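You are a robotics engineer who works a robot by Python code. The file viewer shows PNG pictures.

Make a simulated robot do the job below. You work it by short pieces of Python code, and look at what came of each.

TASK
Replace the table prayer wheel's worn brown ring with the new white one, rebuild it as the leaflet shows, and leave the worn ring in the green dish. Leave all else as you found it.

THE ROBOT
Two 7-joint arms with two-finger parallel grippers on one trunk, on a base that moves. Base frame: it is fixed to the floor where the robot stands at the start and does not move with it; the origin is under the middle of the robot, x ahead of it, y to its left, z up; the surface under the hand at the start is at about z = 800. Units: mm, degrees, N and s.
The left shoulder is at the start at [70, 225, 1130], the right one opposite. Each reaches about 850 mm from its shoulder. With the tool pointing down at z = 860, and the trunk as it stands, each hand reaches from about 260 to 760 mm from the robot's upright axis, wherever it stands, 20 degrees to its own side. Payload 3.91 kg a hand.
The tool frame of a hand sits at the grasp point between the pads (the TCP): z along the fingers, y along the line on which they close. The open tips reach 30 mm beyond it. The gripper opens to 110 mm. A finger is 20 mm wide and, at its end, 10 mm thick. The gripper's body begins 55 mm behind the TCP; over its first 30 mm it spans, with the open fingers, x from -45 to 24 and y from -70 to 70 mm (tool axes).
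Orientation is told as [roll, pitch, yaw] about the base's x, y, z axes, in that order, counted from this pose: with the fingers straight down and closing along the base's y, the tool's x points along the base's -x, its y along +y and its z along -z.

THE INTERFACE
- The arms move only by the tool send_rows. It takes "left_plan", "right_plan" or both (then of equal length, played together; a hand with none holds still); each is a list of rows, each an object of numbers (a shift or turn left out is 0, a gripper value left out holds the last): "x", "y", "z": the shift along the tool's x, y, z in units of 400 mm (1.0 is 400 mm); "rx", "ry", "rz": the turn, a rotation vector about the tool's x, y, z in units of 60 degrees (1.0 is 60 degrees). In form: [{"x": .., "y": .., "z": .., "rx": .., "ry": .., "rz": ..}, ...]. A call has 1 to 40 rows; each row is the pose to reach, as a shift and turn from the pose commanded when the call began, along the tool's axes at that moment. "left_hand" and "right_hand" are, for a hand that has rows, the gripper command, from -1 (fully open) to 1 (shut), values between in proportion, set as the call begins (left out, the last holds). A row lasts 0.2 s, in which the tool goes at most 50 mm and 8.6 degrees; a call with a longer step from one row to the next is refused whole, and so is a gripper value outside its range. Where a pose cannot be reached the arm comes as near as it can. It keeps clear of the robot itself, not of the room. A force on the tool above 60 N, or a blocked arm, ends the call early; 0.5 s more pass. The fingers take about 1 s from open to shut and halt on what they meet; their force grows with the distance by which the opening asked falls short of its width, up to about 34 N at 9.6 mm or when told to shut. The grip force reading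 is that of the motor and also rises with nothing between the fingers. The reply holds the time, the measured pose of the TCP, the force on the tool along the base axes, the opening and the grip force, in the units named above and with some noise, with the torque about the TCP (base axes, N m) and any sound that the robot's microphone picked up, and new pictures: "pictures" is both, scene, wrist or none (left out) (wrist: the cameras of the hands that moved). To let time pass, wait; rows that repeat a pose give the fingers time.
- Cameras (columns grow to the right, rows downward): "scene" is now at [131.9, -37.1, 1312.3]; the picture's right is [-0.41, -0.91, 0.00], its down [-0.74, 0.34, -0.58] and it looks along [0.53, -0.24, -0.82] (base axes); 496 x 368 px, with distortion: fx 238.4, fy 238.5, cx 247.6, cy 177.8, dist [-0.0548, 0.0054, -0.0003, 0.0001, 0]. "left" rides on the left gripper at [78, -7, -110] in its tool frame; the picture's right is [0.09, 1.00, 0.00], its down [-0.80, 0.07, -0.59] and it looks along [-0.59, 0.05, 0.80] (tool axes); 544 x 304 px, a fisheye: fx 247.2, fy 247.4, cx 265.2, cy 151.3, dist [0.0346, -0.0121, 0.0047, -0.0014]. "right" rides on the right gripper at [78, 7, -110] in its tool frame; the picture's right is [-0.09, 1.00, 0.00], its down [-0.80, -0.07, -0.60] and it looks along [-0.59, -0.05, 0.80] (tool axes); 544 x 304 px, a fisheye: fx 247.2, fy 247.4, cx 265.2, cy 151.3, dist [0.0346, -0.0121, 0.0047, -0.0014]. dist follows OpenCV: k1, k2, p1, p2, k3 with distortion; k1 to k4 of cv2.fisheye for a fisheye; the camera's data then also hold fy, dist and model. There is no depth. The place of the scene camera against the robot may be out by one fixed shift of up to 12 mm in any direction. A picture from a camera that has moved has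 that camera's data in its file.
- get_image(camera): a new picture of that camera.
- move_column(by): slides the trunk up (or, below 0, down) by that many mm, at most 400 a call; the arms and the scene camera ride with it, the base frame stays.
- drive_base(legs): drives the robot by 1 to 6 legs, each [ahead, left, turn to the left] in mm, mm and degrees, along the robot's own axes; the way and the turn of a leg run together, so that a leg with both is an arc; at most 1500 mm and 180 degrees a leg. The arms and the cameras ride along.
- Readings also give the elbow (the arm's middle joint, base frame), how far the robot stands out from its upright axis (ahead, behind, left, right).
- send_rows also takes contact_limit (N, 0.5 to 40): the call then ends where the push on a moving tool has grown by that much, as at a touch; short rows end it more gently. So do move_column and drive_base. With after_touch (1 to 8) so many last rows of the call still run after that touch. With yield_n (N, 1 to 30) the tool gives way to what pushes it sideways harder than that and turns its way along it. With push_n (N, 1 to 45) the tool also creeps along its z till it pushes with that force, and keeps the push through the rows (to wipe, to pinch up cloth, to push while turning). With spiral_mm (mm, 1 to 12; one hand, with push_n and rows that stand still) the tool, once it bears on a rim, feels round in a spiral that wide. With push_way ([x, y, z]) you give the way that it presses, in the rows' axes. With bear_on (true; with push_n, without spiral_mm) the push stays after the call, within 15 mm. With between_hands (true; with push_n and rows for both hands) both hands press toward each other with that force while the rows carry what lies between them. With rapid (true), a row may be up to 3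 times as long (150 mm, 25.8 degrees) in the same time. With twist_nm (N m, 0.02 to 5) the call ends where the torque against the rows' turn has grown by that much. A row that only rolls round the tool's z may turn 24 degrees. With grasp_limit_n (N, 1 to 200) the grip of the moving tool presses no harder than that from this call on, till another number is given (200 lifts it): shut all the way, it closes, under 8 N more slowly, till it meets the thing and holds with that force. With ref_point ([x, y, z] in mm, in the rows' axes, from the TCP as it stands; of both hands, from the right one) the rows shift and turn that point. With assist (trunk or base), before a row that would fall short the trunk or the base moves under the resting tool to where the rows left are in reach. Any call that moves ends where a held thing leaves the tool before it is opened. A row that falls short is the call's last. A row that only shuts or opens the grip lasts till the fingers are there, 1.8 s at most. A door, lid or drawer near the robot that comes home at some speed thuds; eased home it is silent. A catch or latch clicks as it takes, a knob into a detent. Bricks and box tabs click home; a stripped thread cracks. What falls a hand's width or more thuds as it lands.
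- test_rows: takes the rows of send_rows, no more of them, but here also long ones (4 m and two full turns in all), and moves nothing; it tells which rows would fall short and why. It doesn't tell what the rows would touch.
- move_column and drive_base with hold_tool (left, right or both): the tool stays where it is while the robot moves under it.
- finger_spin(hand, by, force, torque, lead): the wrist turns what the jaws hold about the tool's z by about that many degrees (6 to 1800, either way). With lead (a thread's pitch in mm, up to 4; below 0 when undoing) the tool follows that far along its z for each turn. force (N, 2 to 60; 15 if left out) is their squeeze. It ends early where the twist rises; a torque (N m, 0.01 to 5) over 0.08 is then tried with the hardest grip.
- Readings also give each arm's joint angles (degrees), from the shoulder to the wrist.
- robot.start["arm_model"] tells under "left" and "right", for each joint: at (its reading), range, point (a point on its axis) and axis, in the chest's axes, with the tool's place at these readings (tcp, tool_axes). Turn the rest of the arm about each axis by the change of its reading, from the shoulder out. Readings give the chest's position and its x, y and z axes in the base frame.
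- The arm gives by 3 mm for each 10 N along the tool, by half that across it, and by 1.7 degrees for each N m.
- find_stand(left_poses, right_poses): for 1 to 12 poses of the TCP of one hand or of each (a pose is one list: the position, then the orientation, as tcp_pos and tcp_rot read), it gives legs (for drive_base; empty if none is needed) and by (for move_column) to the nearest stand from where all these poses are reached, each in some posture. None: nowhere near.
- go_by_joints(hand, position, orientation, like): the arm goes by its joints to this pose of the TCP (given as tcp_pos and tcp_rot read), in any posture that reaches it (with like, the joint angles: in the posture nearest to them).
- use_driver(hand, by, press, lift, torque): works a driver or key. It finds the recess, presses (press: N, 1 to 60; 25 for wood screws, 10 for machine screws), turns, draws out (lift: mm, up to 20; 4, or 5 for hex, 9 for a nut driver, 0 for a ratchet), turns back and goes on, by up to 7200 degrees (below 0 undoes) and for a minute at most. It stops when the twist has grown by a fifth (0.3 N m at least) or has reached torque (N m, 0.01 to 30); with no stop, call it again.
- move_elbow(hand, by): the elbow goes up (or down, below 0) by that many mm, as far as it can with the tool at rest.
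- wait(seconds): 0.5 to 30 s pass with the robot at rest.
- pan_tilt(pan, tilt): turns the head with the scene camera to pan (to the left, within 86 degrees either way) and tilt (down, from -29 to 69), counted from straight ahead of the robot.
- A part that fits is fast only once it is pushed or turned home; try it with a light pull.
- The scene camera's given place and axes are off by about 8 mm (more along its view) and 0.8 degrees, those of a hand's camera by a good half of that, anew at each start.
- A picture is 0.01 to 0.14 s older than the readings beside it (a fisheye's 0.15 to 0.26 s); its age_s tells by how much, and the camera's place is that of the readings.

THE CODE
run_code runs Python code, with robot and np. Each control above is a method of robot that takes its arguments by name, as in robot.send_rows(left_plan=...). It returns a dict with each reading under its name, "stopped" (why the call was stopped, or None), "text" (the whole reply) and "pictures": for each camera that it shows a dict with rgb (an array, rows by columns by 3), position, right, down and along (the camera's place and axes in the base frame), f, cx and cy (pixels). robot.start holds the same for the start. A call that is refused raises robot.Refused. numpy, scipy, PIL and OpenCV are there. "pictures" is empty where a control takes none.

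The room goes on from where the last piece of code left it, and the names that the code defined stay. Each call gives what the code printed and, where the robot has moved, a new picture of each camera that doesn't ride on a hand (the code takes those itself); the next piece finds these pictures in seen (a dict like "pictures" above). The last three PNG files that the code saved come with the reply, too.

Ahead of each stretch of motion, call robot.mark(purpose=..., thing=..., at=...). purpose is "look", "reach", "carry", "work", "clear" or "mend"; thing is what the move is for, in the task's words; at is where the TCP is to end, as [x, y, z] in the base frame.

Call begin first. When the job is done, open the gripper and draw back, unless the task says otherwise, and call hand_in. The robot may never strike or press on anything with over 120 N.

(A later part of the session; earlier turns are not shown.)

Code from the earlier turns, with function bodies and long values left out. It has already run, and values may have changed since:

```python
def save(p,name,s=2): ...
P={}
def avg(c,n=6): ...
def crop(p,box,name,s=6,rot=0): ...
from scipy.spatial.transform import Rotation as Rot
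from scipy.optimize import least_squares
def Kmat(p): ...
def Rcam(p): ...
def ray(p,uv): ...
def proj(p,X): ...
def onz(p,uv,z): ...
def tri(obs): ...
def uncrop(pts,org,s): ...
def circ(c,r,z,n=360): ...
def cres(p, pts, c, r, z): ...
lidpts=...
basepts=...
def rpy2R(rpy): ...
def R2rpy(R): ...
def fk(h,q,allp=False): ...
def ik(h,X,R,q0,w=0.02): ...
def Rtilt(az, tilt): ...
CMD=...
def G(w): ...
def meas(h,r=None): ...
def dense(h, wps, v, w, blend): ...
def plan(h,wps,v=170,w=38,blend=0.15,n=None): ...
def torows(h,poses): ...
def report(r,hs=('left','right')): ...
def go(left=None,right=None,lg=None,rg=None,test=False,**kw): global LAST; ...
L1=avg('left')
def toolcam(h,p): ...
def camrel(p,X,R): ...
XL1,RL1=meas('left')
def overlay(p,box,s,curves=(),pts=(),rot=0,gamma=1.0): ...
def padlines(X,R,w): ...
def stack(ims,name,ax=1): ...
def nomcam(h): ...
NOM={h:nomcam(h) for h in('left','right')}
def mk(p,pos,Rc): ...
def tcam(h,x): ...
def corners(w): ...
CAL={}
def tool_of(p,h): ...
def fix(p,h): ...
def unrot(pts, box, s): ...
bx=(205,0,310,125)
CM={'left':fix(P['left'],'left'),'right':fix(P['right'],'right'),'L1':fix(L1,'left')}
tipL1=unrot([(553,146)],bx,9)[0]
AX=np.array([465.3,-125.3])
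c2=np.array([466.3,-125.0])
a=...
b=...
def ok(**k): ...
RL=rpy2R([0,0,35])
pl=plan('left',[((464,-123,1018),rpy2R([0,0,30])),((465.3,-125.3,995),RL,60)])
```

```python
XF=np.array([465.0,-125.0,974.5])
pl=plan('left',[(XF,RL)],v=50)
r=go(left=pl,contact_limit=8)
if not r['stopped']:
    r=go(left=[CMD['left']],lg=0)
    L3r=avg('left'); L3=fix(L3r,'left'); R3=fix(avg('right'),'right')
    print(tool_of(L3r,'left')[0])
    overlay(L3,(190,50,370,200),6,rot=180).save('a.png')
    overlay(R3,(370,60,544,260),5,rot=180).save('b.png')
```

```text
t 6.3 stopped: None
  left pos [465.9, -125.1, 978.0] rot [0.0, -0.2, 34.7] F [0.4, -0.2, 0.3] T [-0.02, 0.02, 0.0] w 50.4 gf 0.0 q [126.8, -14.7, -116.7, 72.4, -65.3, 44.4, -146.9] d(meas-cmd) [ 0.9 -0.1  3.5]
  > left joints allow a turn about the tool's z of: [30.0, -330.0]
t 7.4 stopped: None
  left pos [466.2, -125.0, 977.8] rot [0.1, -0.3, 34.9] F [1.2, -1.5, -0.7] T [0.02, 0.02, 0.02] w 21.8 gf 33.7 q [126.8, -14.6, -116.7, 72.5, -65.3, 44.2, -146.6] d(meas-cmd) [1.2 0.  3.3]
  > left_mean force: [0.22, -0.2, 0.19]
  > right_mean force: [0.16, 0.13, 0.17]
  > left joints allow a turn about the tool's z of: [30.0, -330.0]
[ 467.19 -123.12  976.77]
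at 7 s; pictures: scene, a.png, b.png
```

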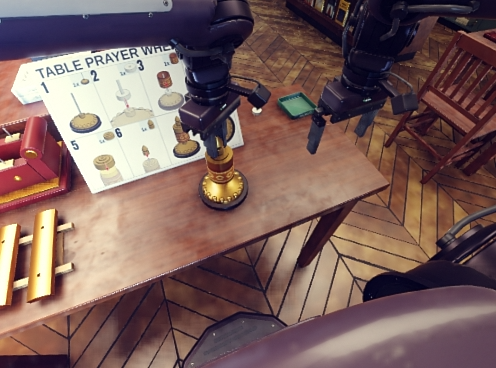

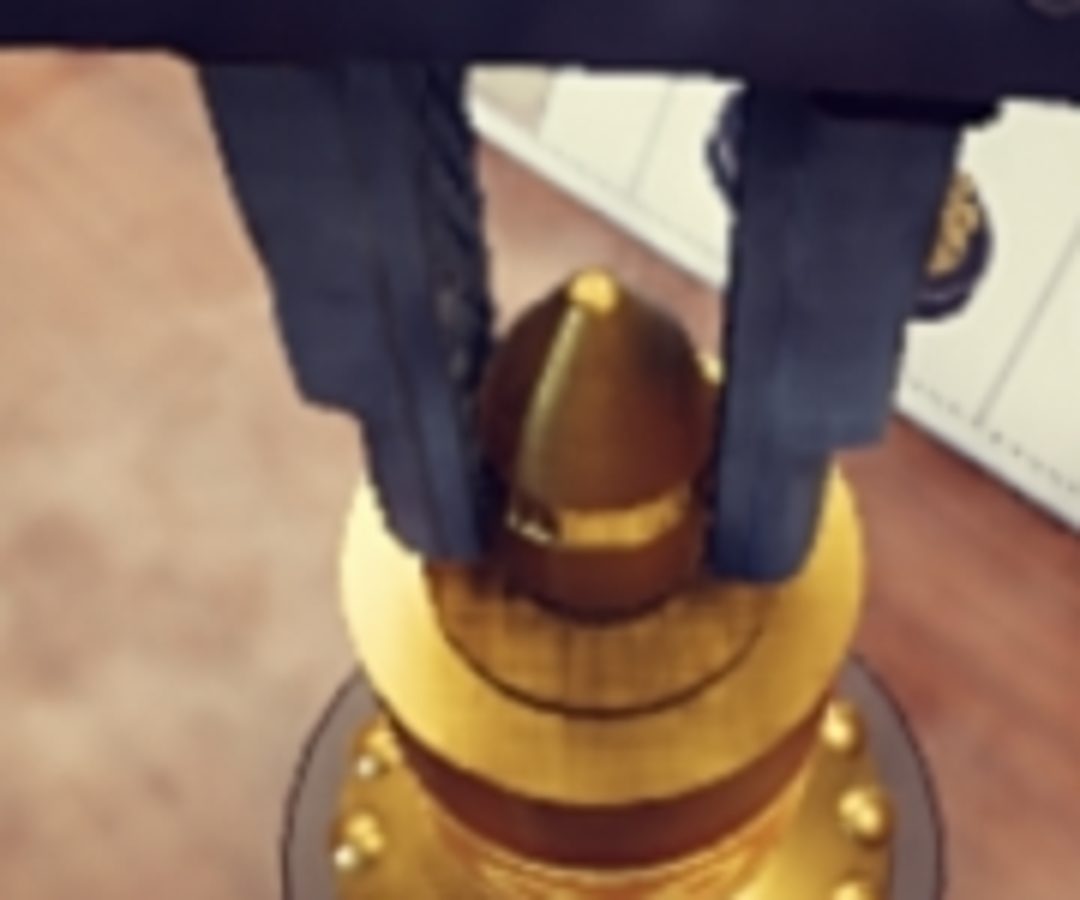

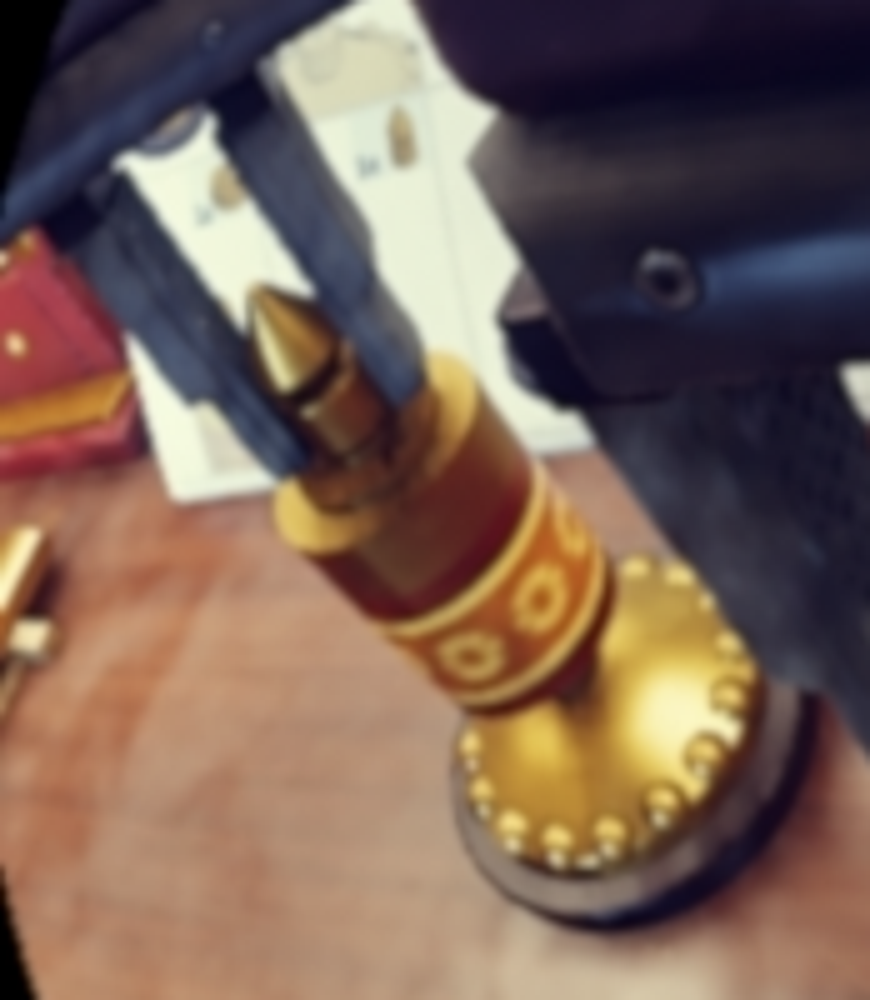

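```python
XF=CMD['left'][0].copy()
robot.mark(purpose='work',thing="prayer wheel's finial",at=list(XF+[0,0,35]))
r=go(left=plan('left',[(XF+[0,0,8],RL)],v=15),contact_limit=20)
L4=fix(avg('left'),'left'); R4=fix(avg('right'),'right')
stack([overlay(R3,(370,60,544,260),5,rot=180),overlay(R4,(370,60,544,260),5,rot=180)],'b.png')
overlay(L4,(190,50,370,200),5,rot=180).save('a.png')
```

```text
t 9.0 stopped: None
  left pos [466.0, -124.7, 978.9] rot [0.2, -0.4, 34.9] F [0.9, -0.5, -18.6] T [-0.03, -0.09, -0.05] w 22.0 gf 34.0 q [127.3, -14.3, -116.4, 73.2, -65.5, 44.1, -146.4] d(meas-cmd) [ 1.   0.3 -3.6]
  > left joints allow a turn about the tool's z of: [30.0, -330.0]
at 9 s; pictures: scene, b.png, a.png
```

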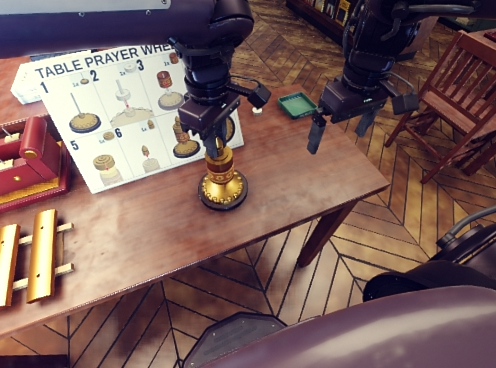

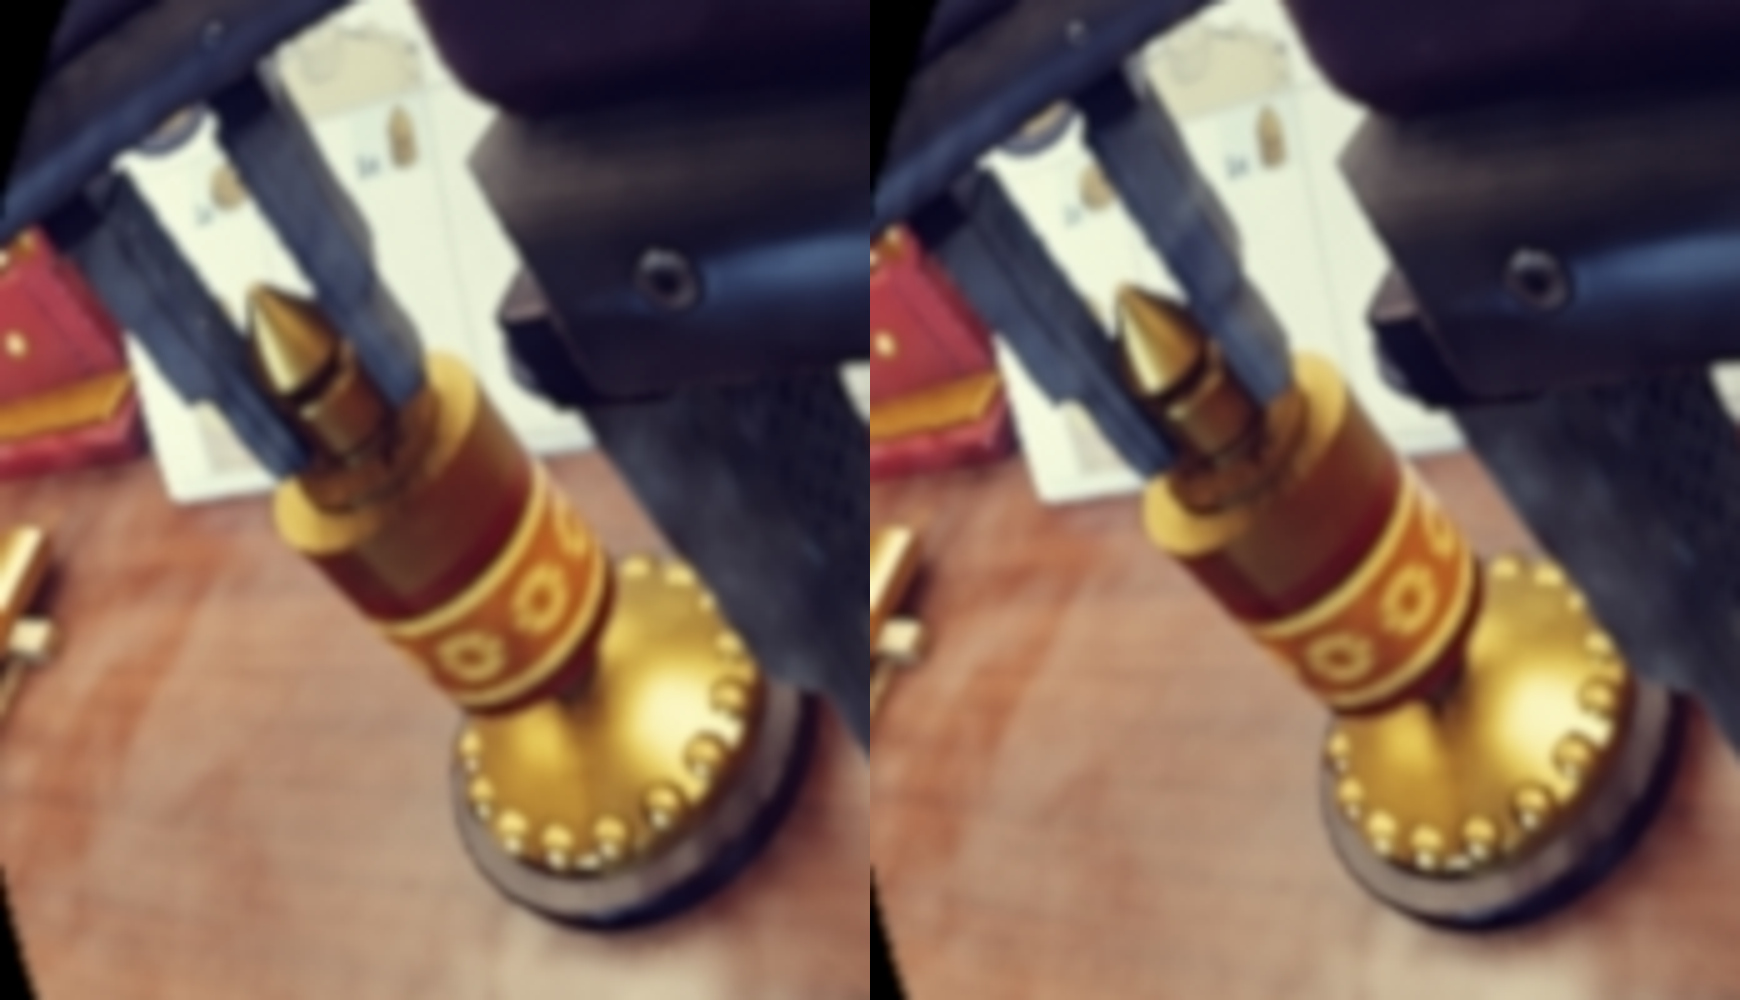

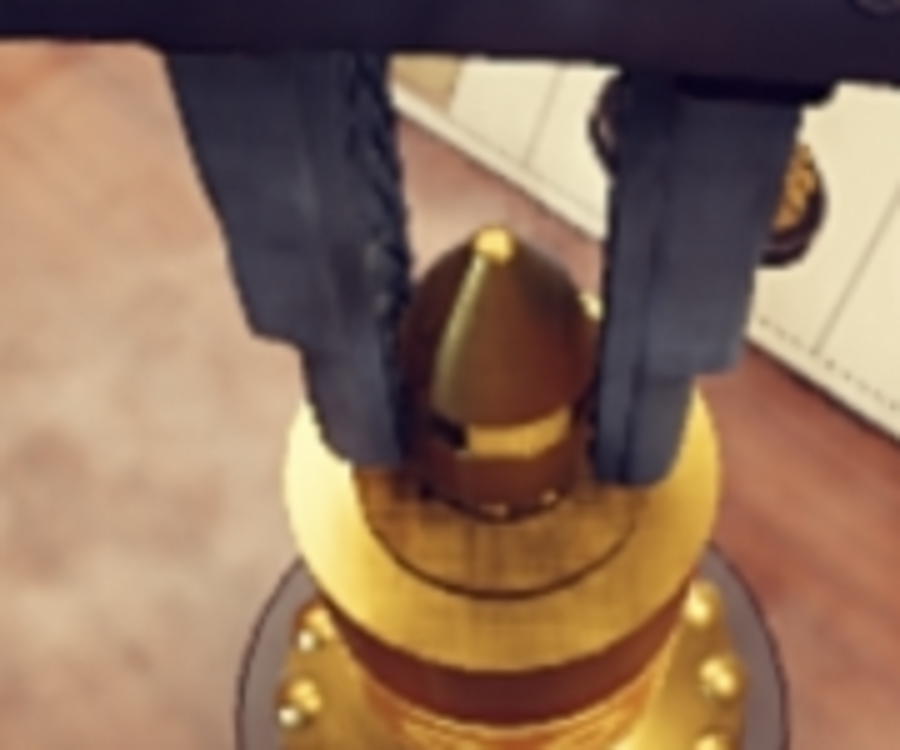

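```python
S2=avg('scene',20)
a=overlay(S2,(112,118,172,182),14,gamma=1.8)
b=overlay(P['right'],(445,175,505,239),14,rot=180,gamma=1.8)
stack([a,b],'a.png')
stack([overlay(P['scene'],(135,45,225,115),12,gamma=1.3)],'b.png')
```

```text
at 9 s; pictures: a.png, b.png
```

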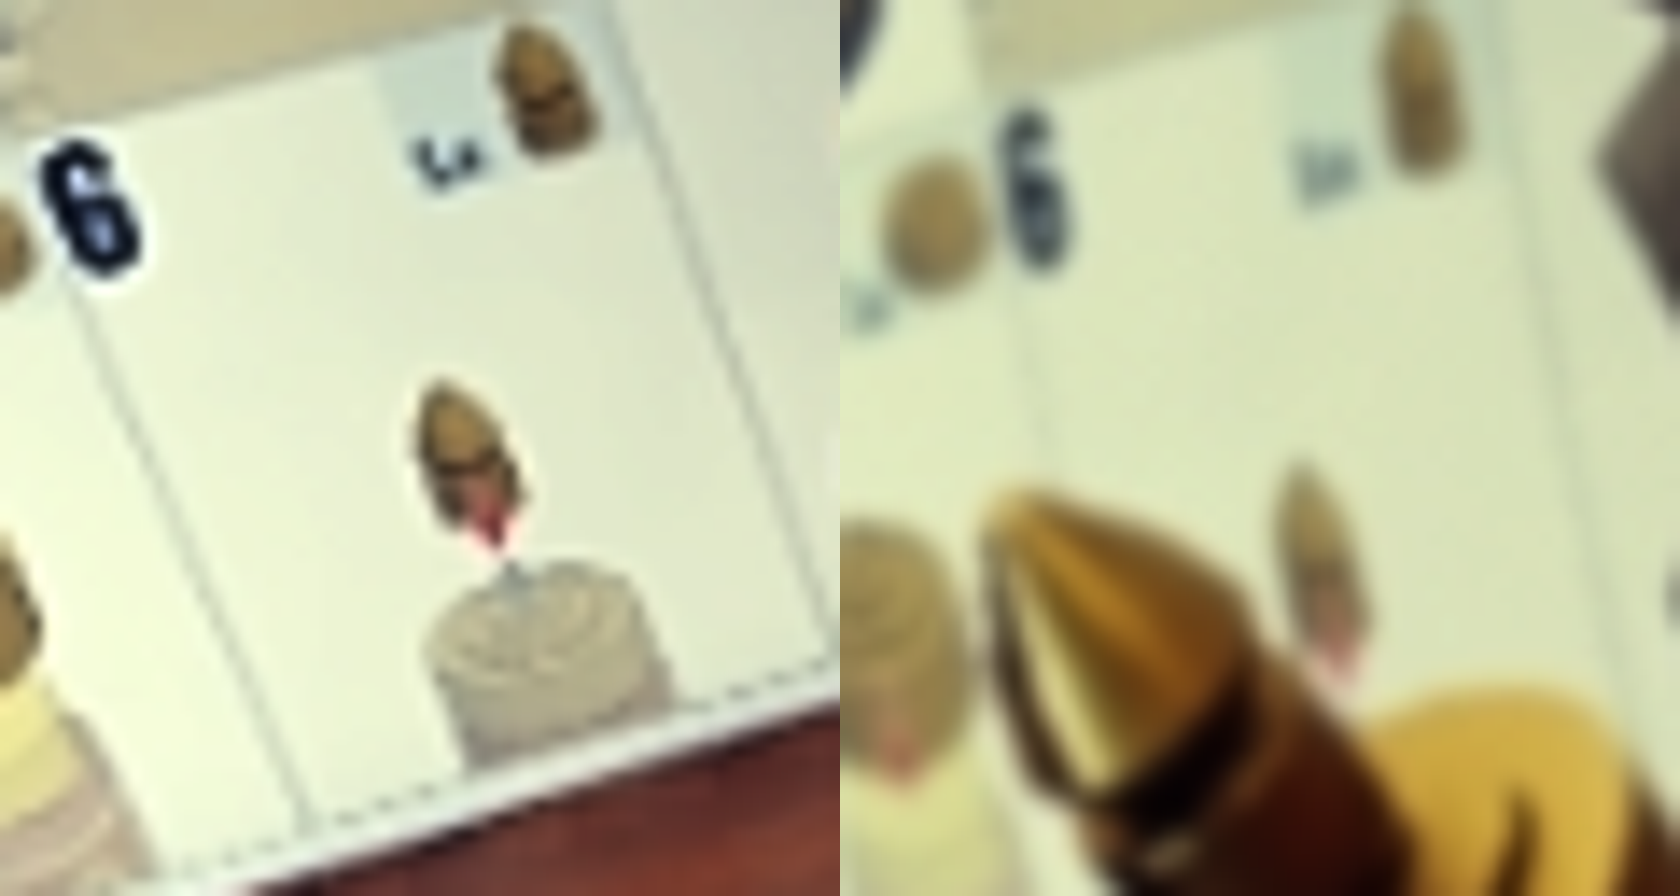

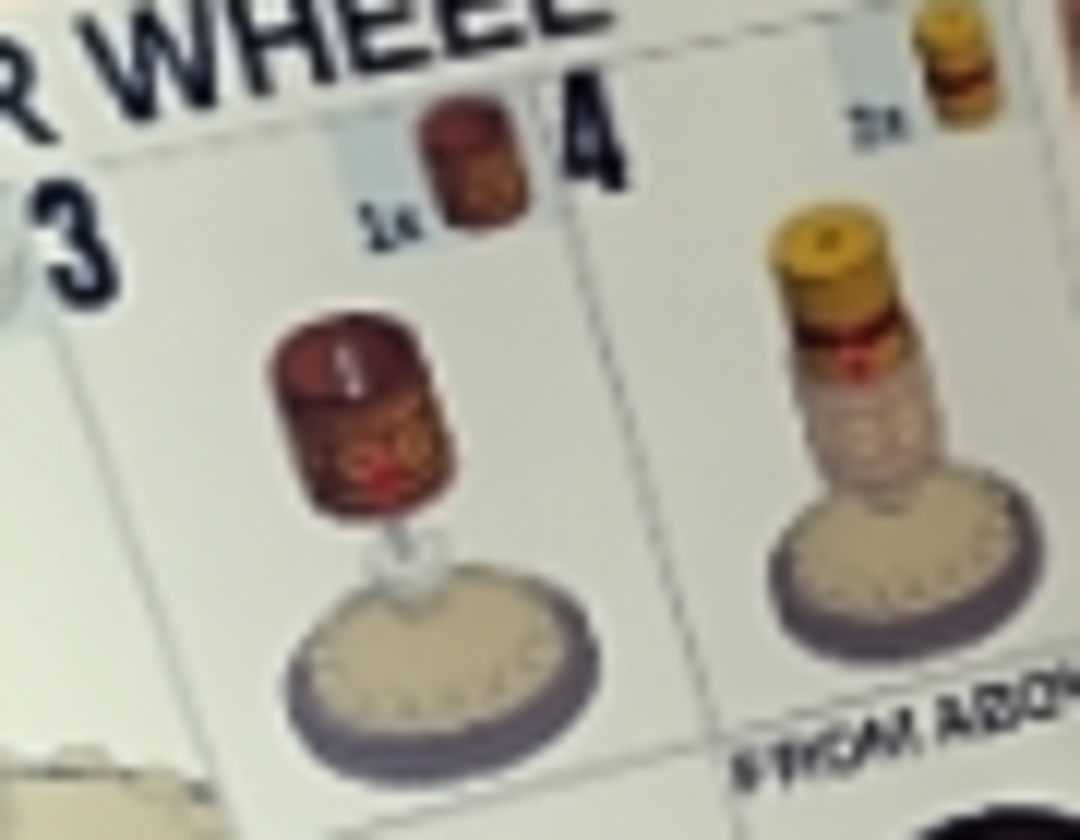

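```python
r=go(left=plan('left',[(XF+[0,0,12],RL)],v=8),contact_limit=12)
L5=fix(avg('left'),'left'); R5=fix(avg('right'),'right')
stack([overlay(R3,(370,60,544,260),5,rot=180),overlay(R5,(370,60,544,260),5,rot=180)],'b.png')
overlay(L5,(190,50,370,200),5,rot=180).save('a.png')
```

```text
t 10.4 stopped: None
  left pos [466.6, -126.2, 984.1] rot [0.1, -0.4, 34.9] F [0.0, 0.3, -19.8] T [0.03, -0.03, -0.03] w 21.8 gf 33.6 q [127.8, -14.5, -116.4, 72.6, -65.8, 44.9, -146.8] d(meas-cmd) [ 1.6 -1.2 -2.4]
  > left joints allow a turn about the tool's z of: [20.0, -330.0]
at 10 s; pictures: scene, b.png, a.png
```

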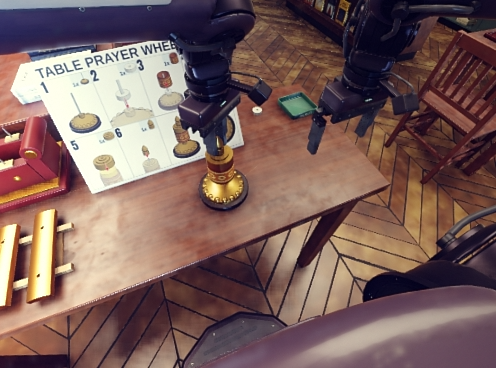

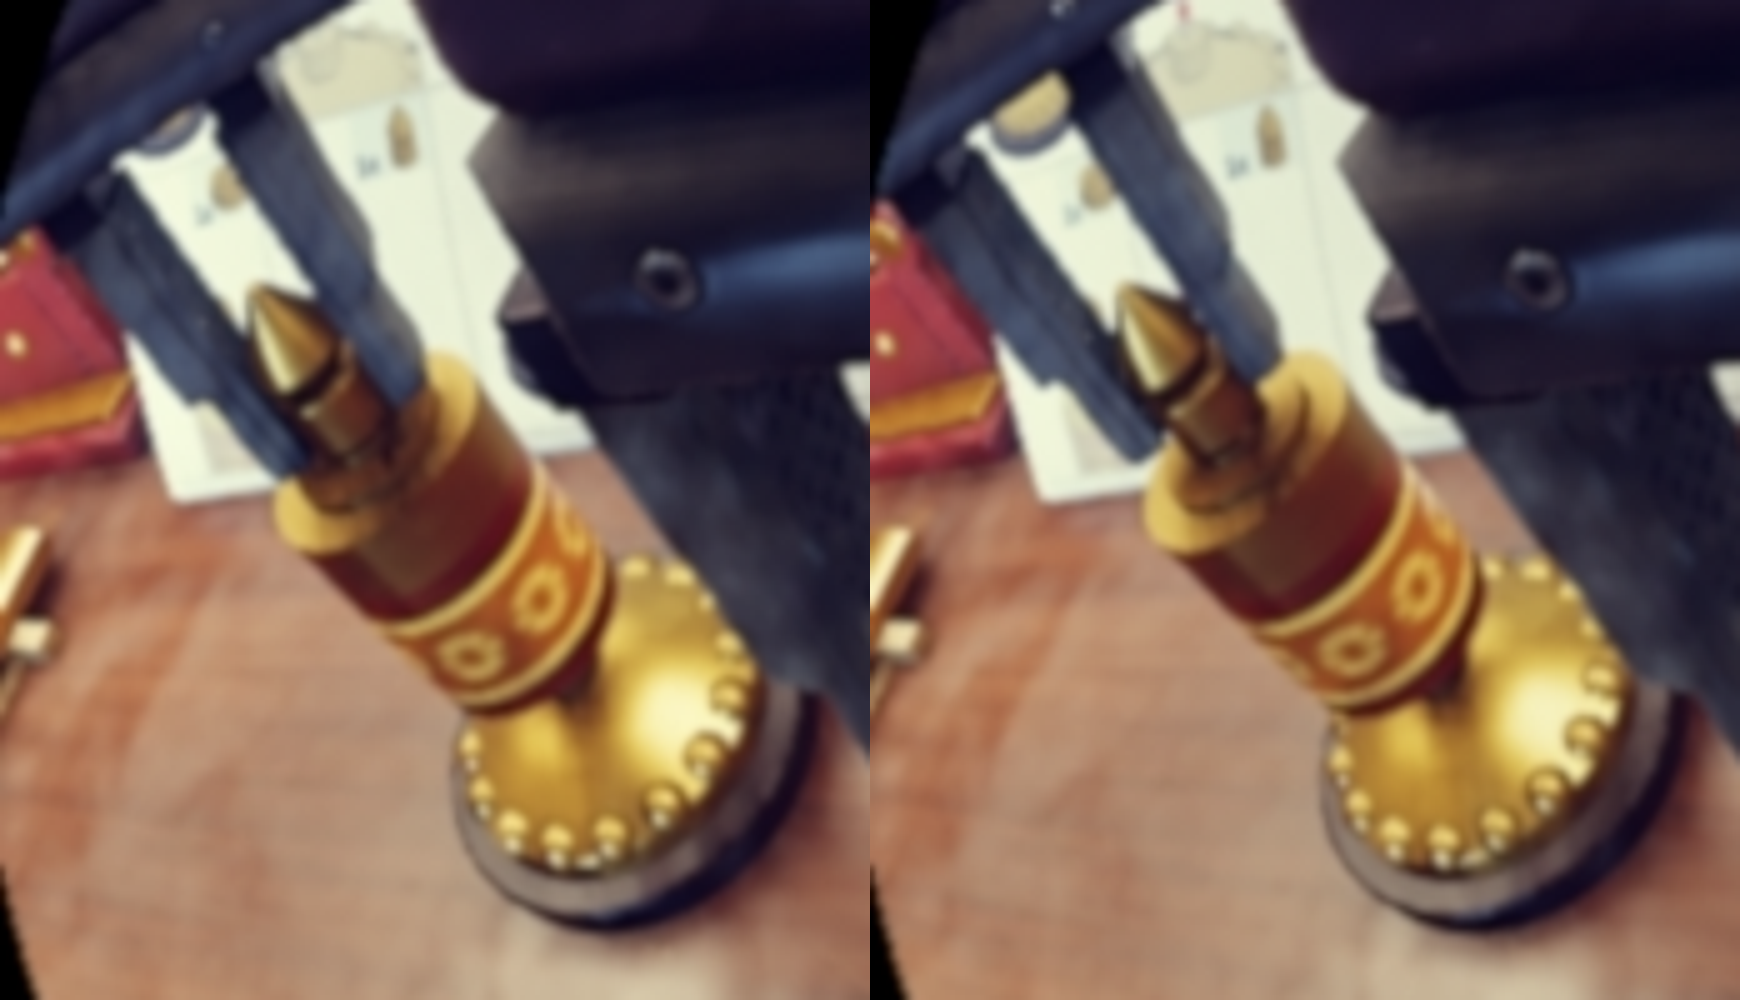

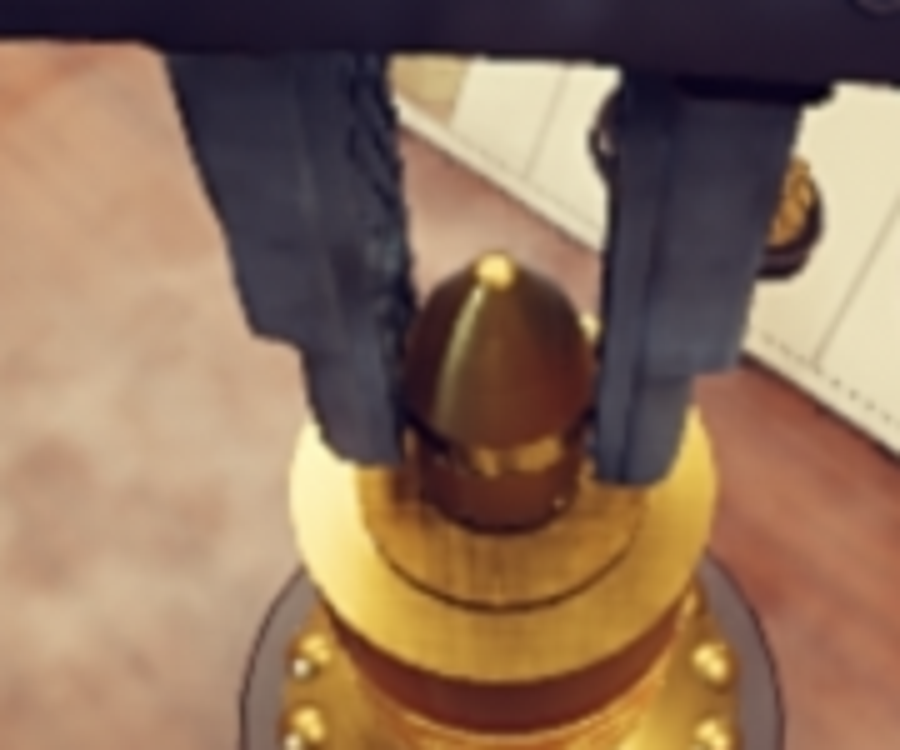

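```python
robot.mark(purpose='mend',thing="prayer wheel's finial",at=list(XF))
r=go(left=plan('left',[(XF,RL)],v=12),lg=30)
r=go(left=[CMD['left']],lg=0)
L6=fix(avg('left'),'left'); R6=fix(avg('right'),'right')
robot.mark(purpose='work',thing="prayer wheel's finial",at=list(XF))
r=go(left=plan('left',[(XF+[0,0,0.5],rpy2R([0,0,60]))],w=20),twist_nm=0.35)
L7=fix(avg('left'),'left'); R7=fix(avg('right'),'right')
stack([overlay(R6,(370,60,544,260),5,rot=180),overlay(R7,(370,60,544,260),5,rot=180)],'b.png')
overlay(L7,(190,50,370,200),5,rot=180).save('a.png')
```

```text
t 13.9 stopped: None
  left pos [466.3, -125.0, 976.7] rot [0.2, -0.3, 34.9] F [1.0, -0.2, -0.7] T [0.01, 0.0, 0.02] w 29.5 gf 0.1 q [126.9, -14.9, -117.0, 72.2, -65.2, 44.5, -146.7] d(meas-cmd) [1.3 0.  2.2]
  > left joints allow a turn about the tool's z of: [20.0, -330.0]
t 14.6 stopped: None
  left pos [466.5, -125.1, 976.9] rot [0.2, -0.3, 34.9] F [1.7, -1.3, -0.4] T [-0.05, -0.05, -0.01] w 21.6 gf 34.2 q [126.9, -14.8, -117.0, 72.3, -65.2, 44.5, -146.7] d(meas-cmd) [ 1.5 -0.1  2.4]
  > left_mean force: [0.3, -0.63, -0.3]
  > right_mean force: [0.0, -0.03, 0.01]
  > left joints allow a turn about the tool's z of: [30.0, -330.0]
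t 17.1 stopped: None
  left pos [466.0, -124.7, 978.1] rot [0.1, -0.2, 59.8] F [-3.8, 4.4, 1.6] T [-0.01, 0.02, -0.05] w 21.5 gf 33.6 q [123.7, -14.4, -113.2, 70.0, -71.2, 41.2, -125.7] d(meas-cmd) [1.  0.3 3.1]
  > left joints allow a turn about the tool's z of: [50.0, -300.0]
at 17 s; pictures: scene, b.png, a.png
```

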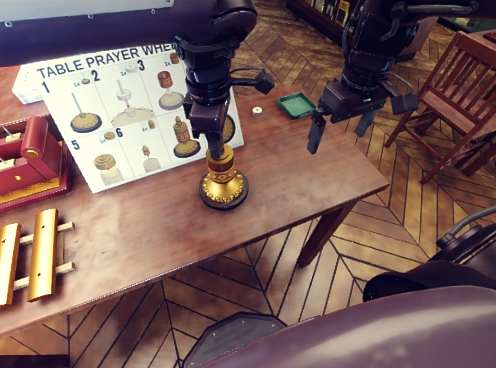

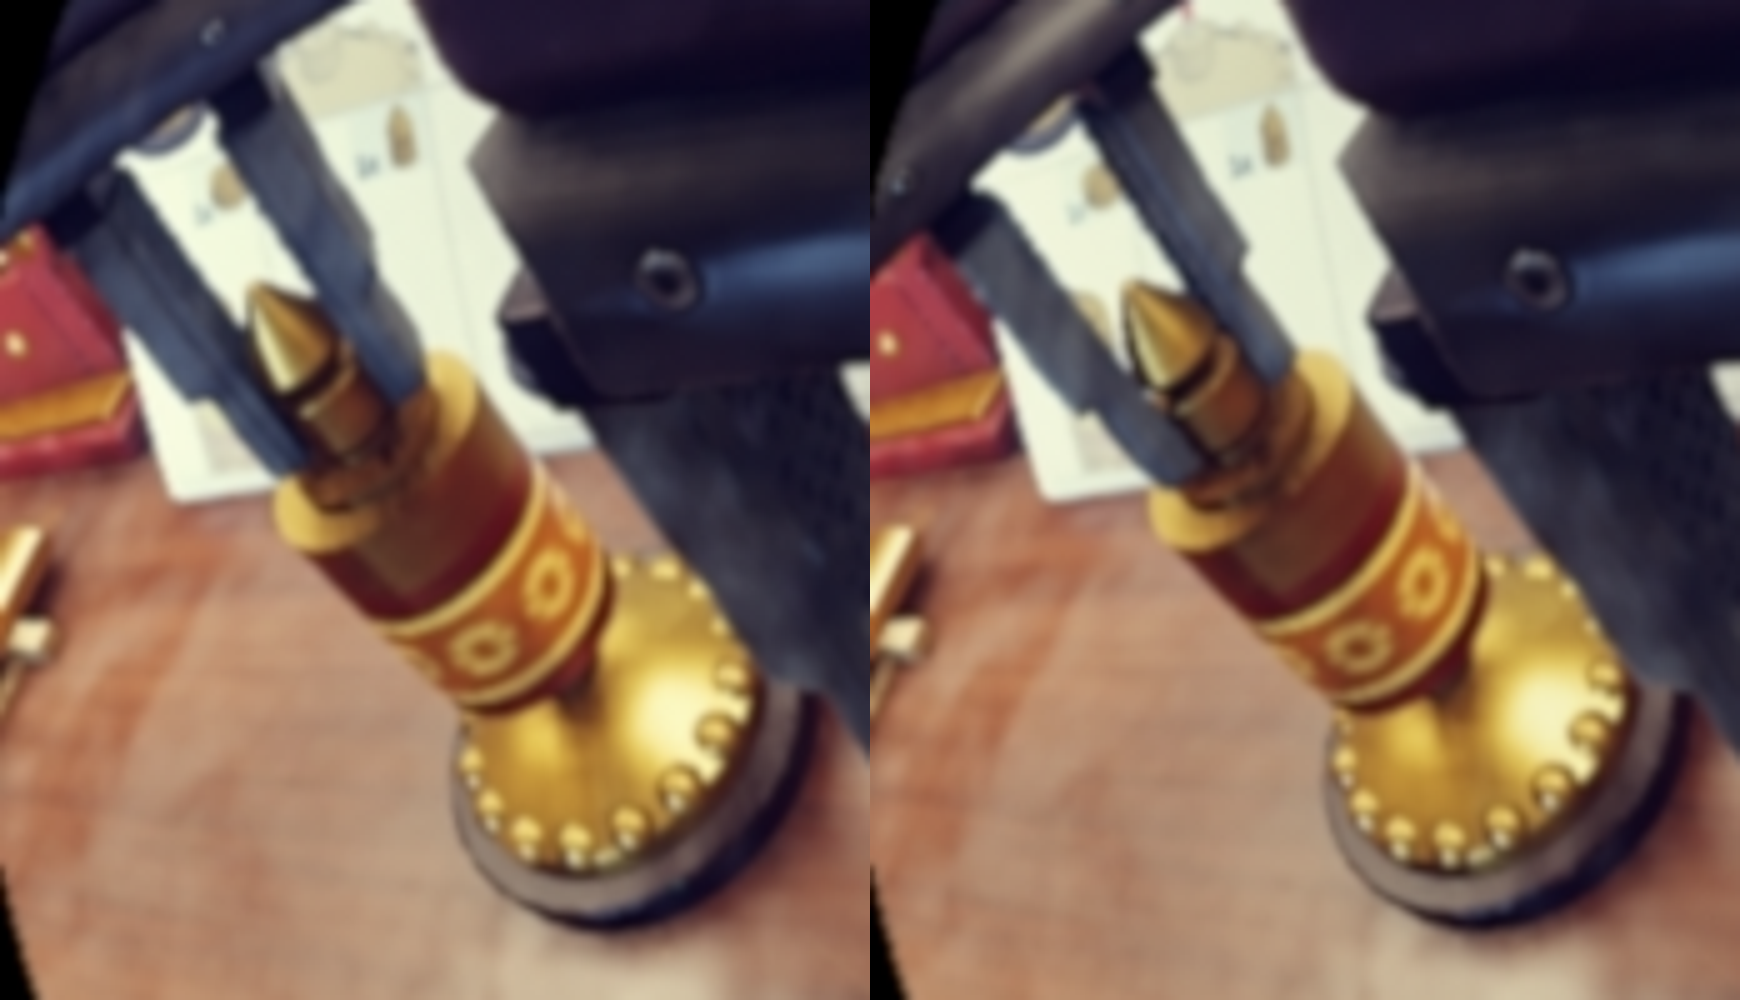

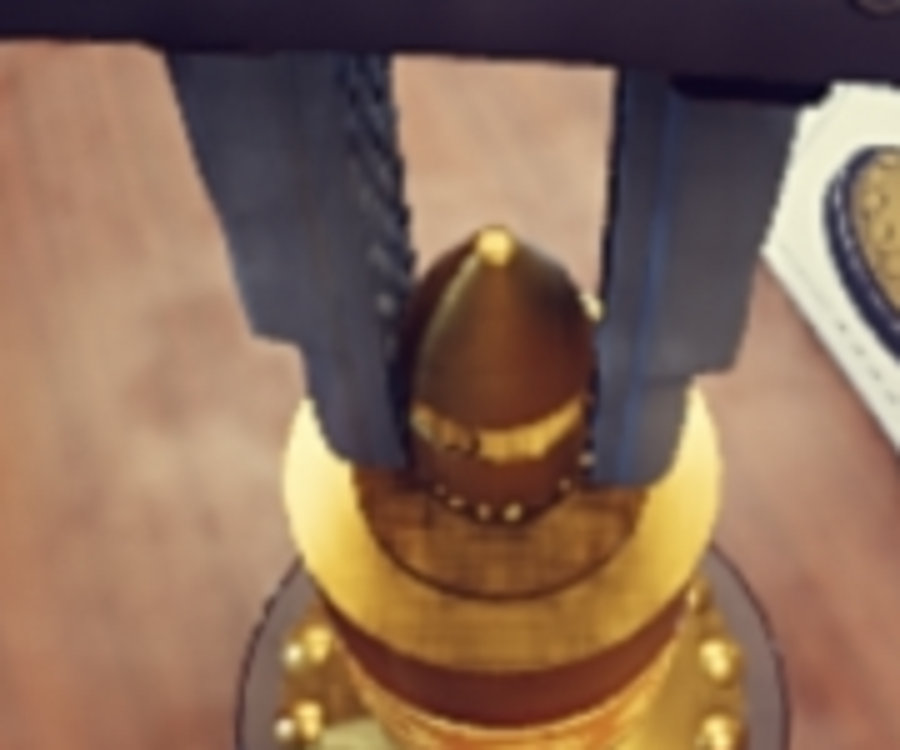

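```python
def yawR(y): return rpy2R([0,0,y])
X,R=CMD['left']
e=np.array([2.0,0,0])
C=XF+yawR(35)@e   # finial axis in commanded coordinates
print(C)
poses=[]
for y in np.linspace(60,150,13)[1:]:
    R=yawR(y); poses.append((C-R@e+[0,0,0.8],R))
poses+= [poses[-1]]*2
if ok(left=poses):
    r=go(left=poses,twist_nm=0.3)
    L8=fix(avg('left'),'left'); R8=fix(avg('right'),'right')
    stack([overlay(R7,(370,60,544,260),5,rot=180),overlay(R8,(370,60,544,260),5,rot=180)],'b.png')
    overlay(L8,(190,50,370,200),5,rot=180).save('a.png')
```

```text
[ 463.36 -126.15  974.5 ]
14 rows: every row is in reach
t 20.0 stopped: None
  left pos [460.8, -125.3, 978.2] rot [0.0, 0.0, 150.0] F [-3.0, -0.1, 0.5] T [0.08, 0.14, -0.03] w 21.5 gf 34.1 q [123.8, -13.6, -112.2, 71.4, -71.4, 40.5, -34.7] d(meas-cmd) [-0.83 -0.15  2.9 ]
  > left_mean force: [-3.89, -0.02, 0.92]
  > right_mean force: [-0.08, 0.31, -0.16]
  > left joints allow a turn about the tool's z of: [50.0, -210.0]
at 20 s; pictures: scene, b.png, a.png
```

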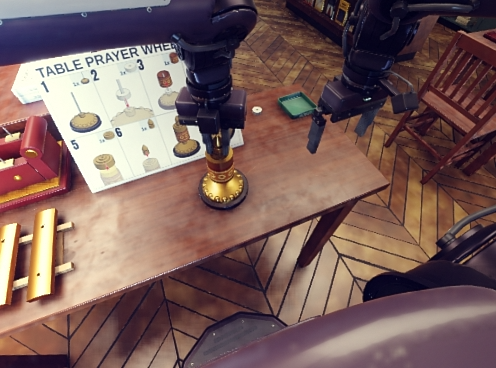

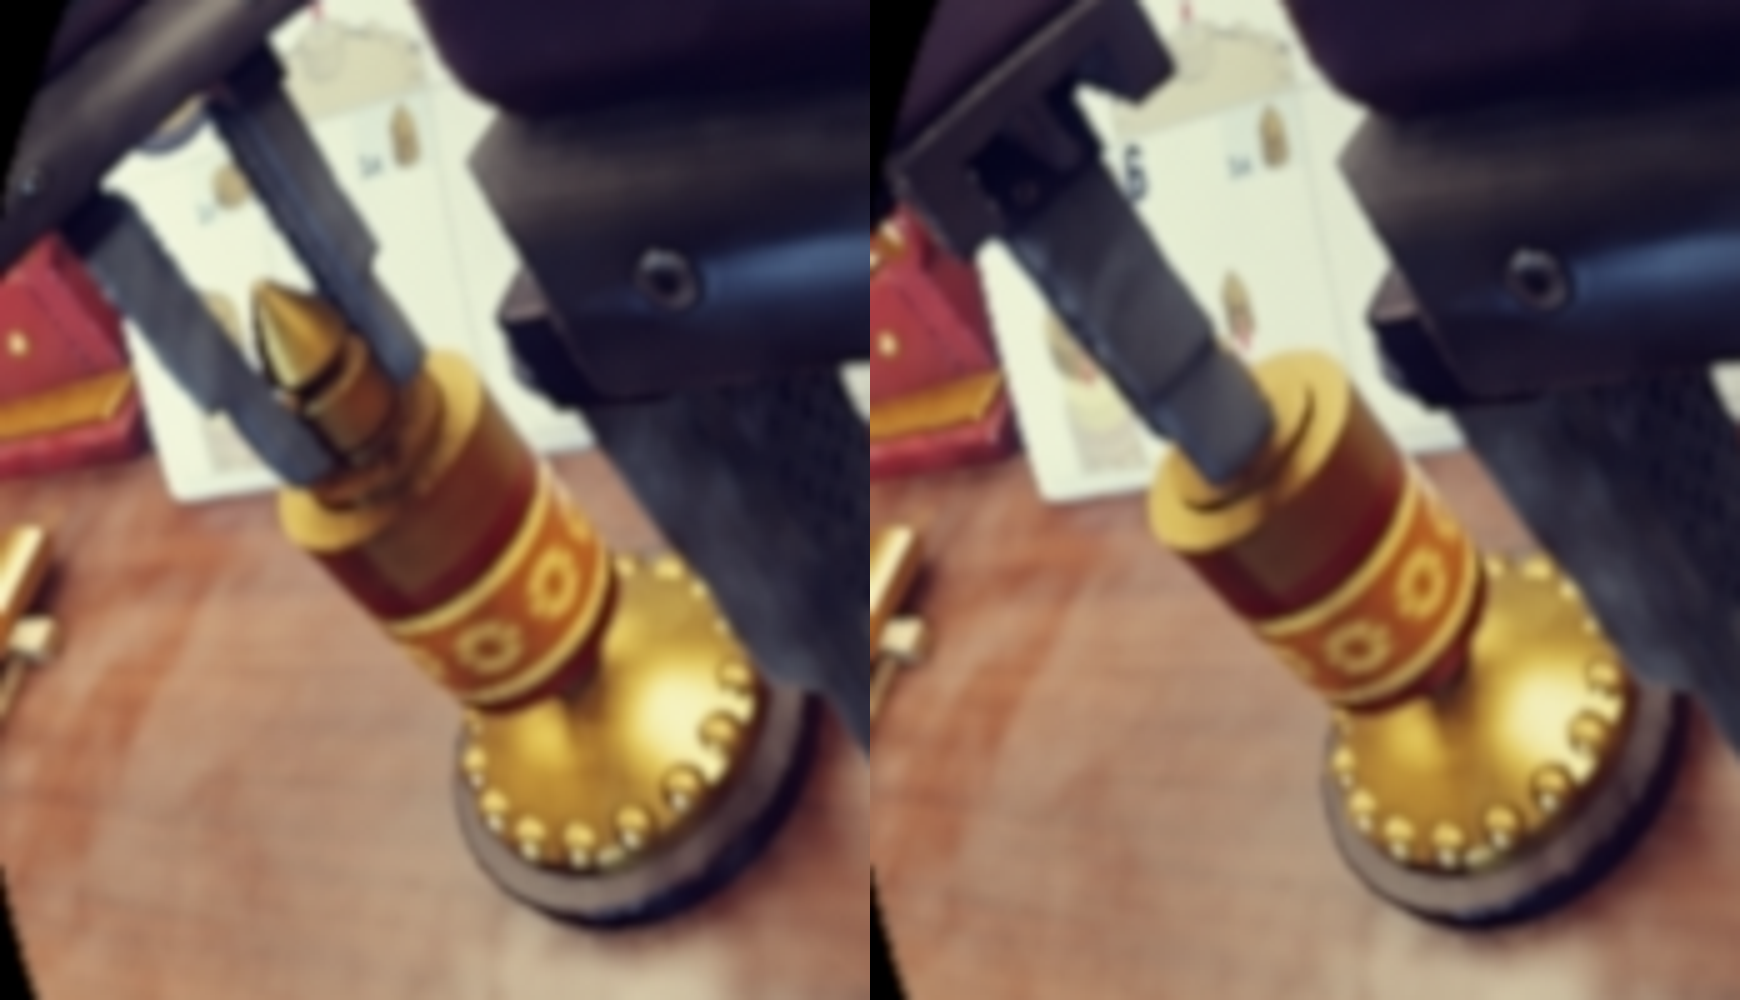

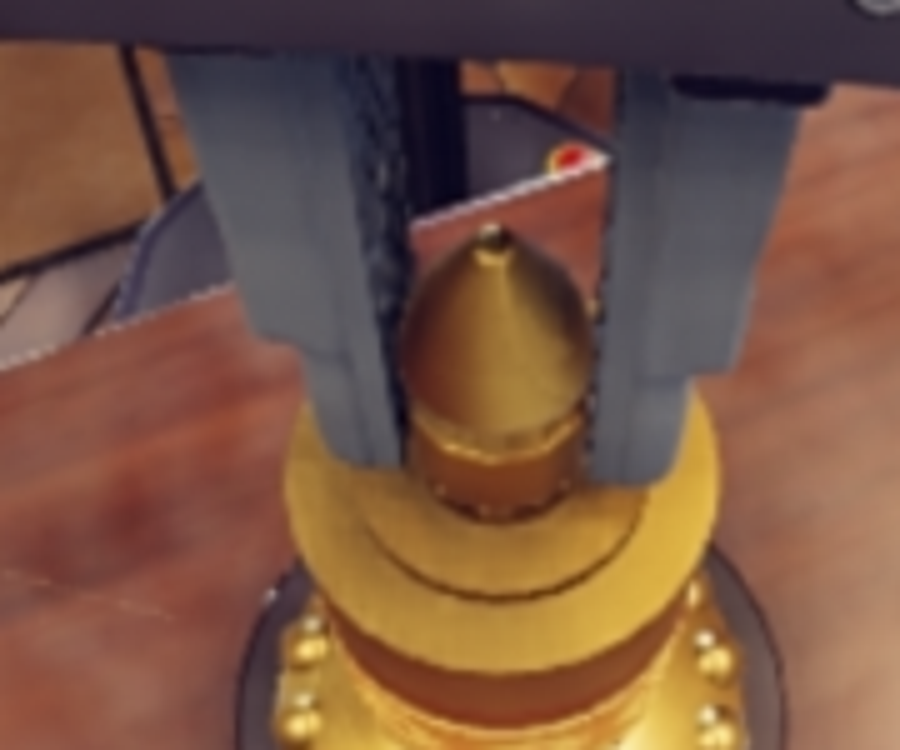

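```python
C=C+[-0.5,0,0]
poses=[]
n=24
for k in range(1,n+1):
    y=150+195*k/n; R=yawR(y); poses.append((C-R@e+[0,0,0.8+1.5*k/n],R))
poses+= [poses[-1]]*2
if ok(left=poses):
    r=go(left=poses,twist_nm=0.3)
    L9=fix(avg('left'),'left'); R9=fix(avg('right'),'right')
    stack([overlay(R7,(370,60,544,260),5,rot=180),overlay(R9,(370,60,544,260),5,rot=180)],'b.png')
    stack([overlay(L7,(190,50,370,200),5,rot=180),overlay(L9,(190,50,370,200),5,rot=180)],'a.png')
```

```text
26 rows: every row is in reach
t 25.3 stopped: None
  left pos [466.4, -127.9, 977.3] rot [-0.1, -0.3, -14.9] F [1.7, -3.8, -2.7] T [0.01, -0.03, 0.02] w 21.5 gf 34.2 q [120.9, -13.8, -109.2, 68.4, -76.0, 37.1, 156.9] d(meas-cmd) [ 1.61 -1.24  0.5 ]
  > left_mean force: [1.38, -3.18, -2.88]
  > right_mean force: [0.19, 0.11, 0.12]
  > left joints allow a turn about the tool's z of: [60.0, -20.0]
at 25 s; pictures: scene, b.png, a.png
```

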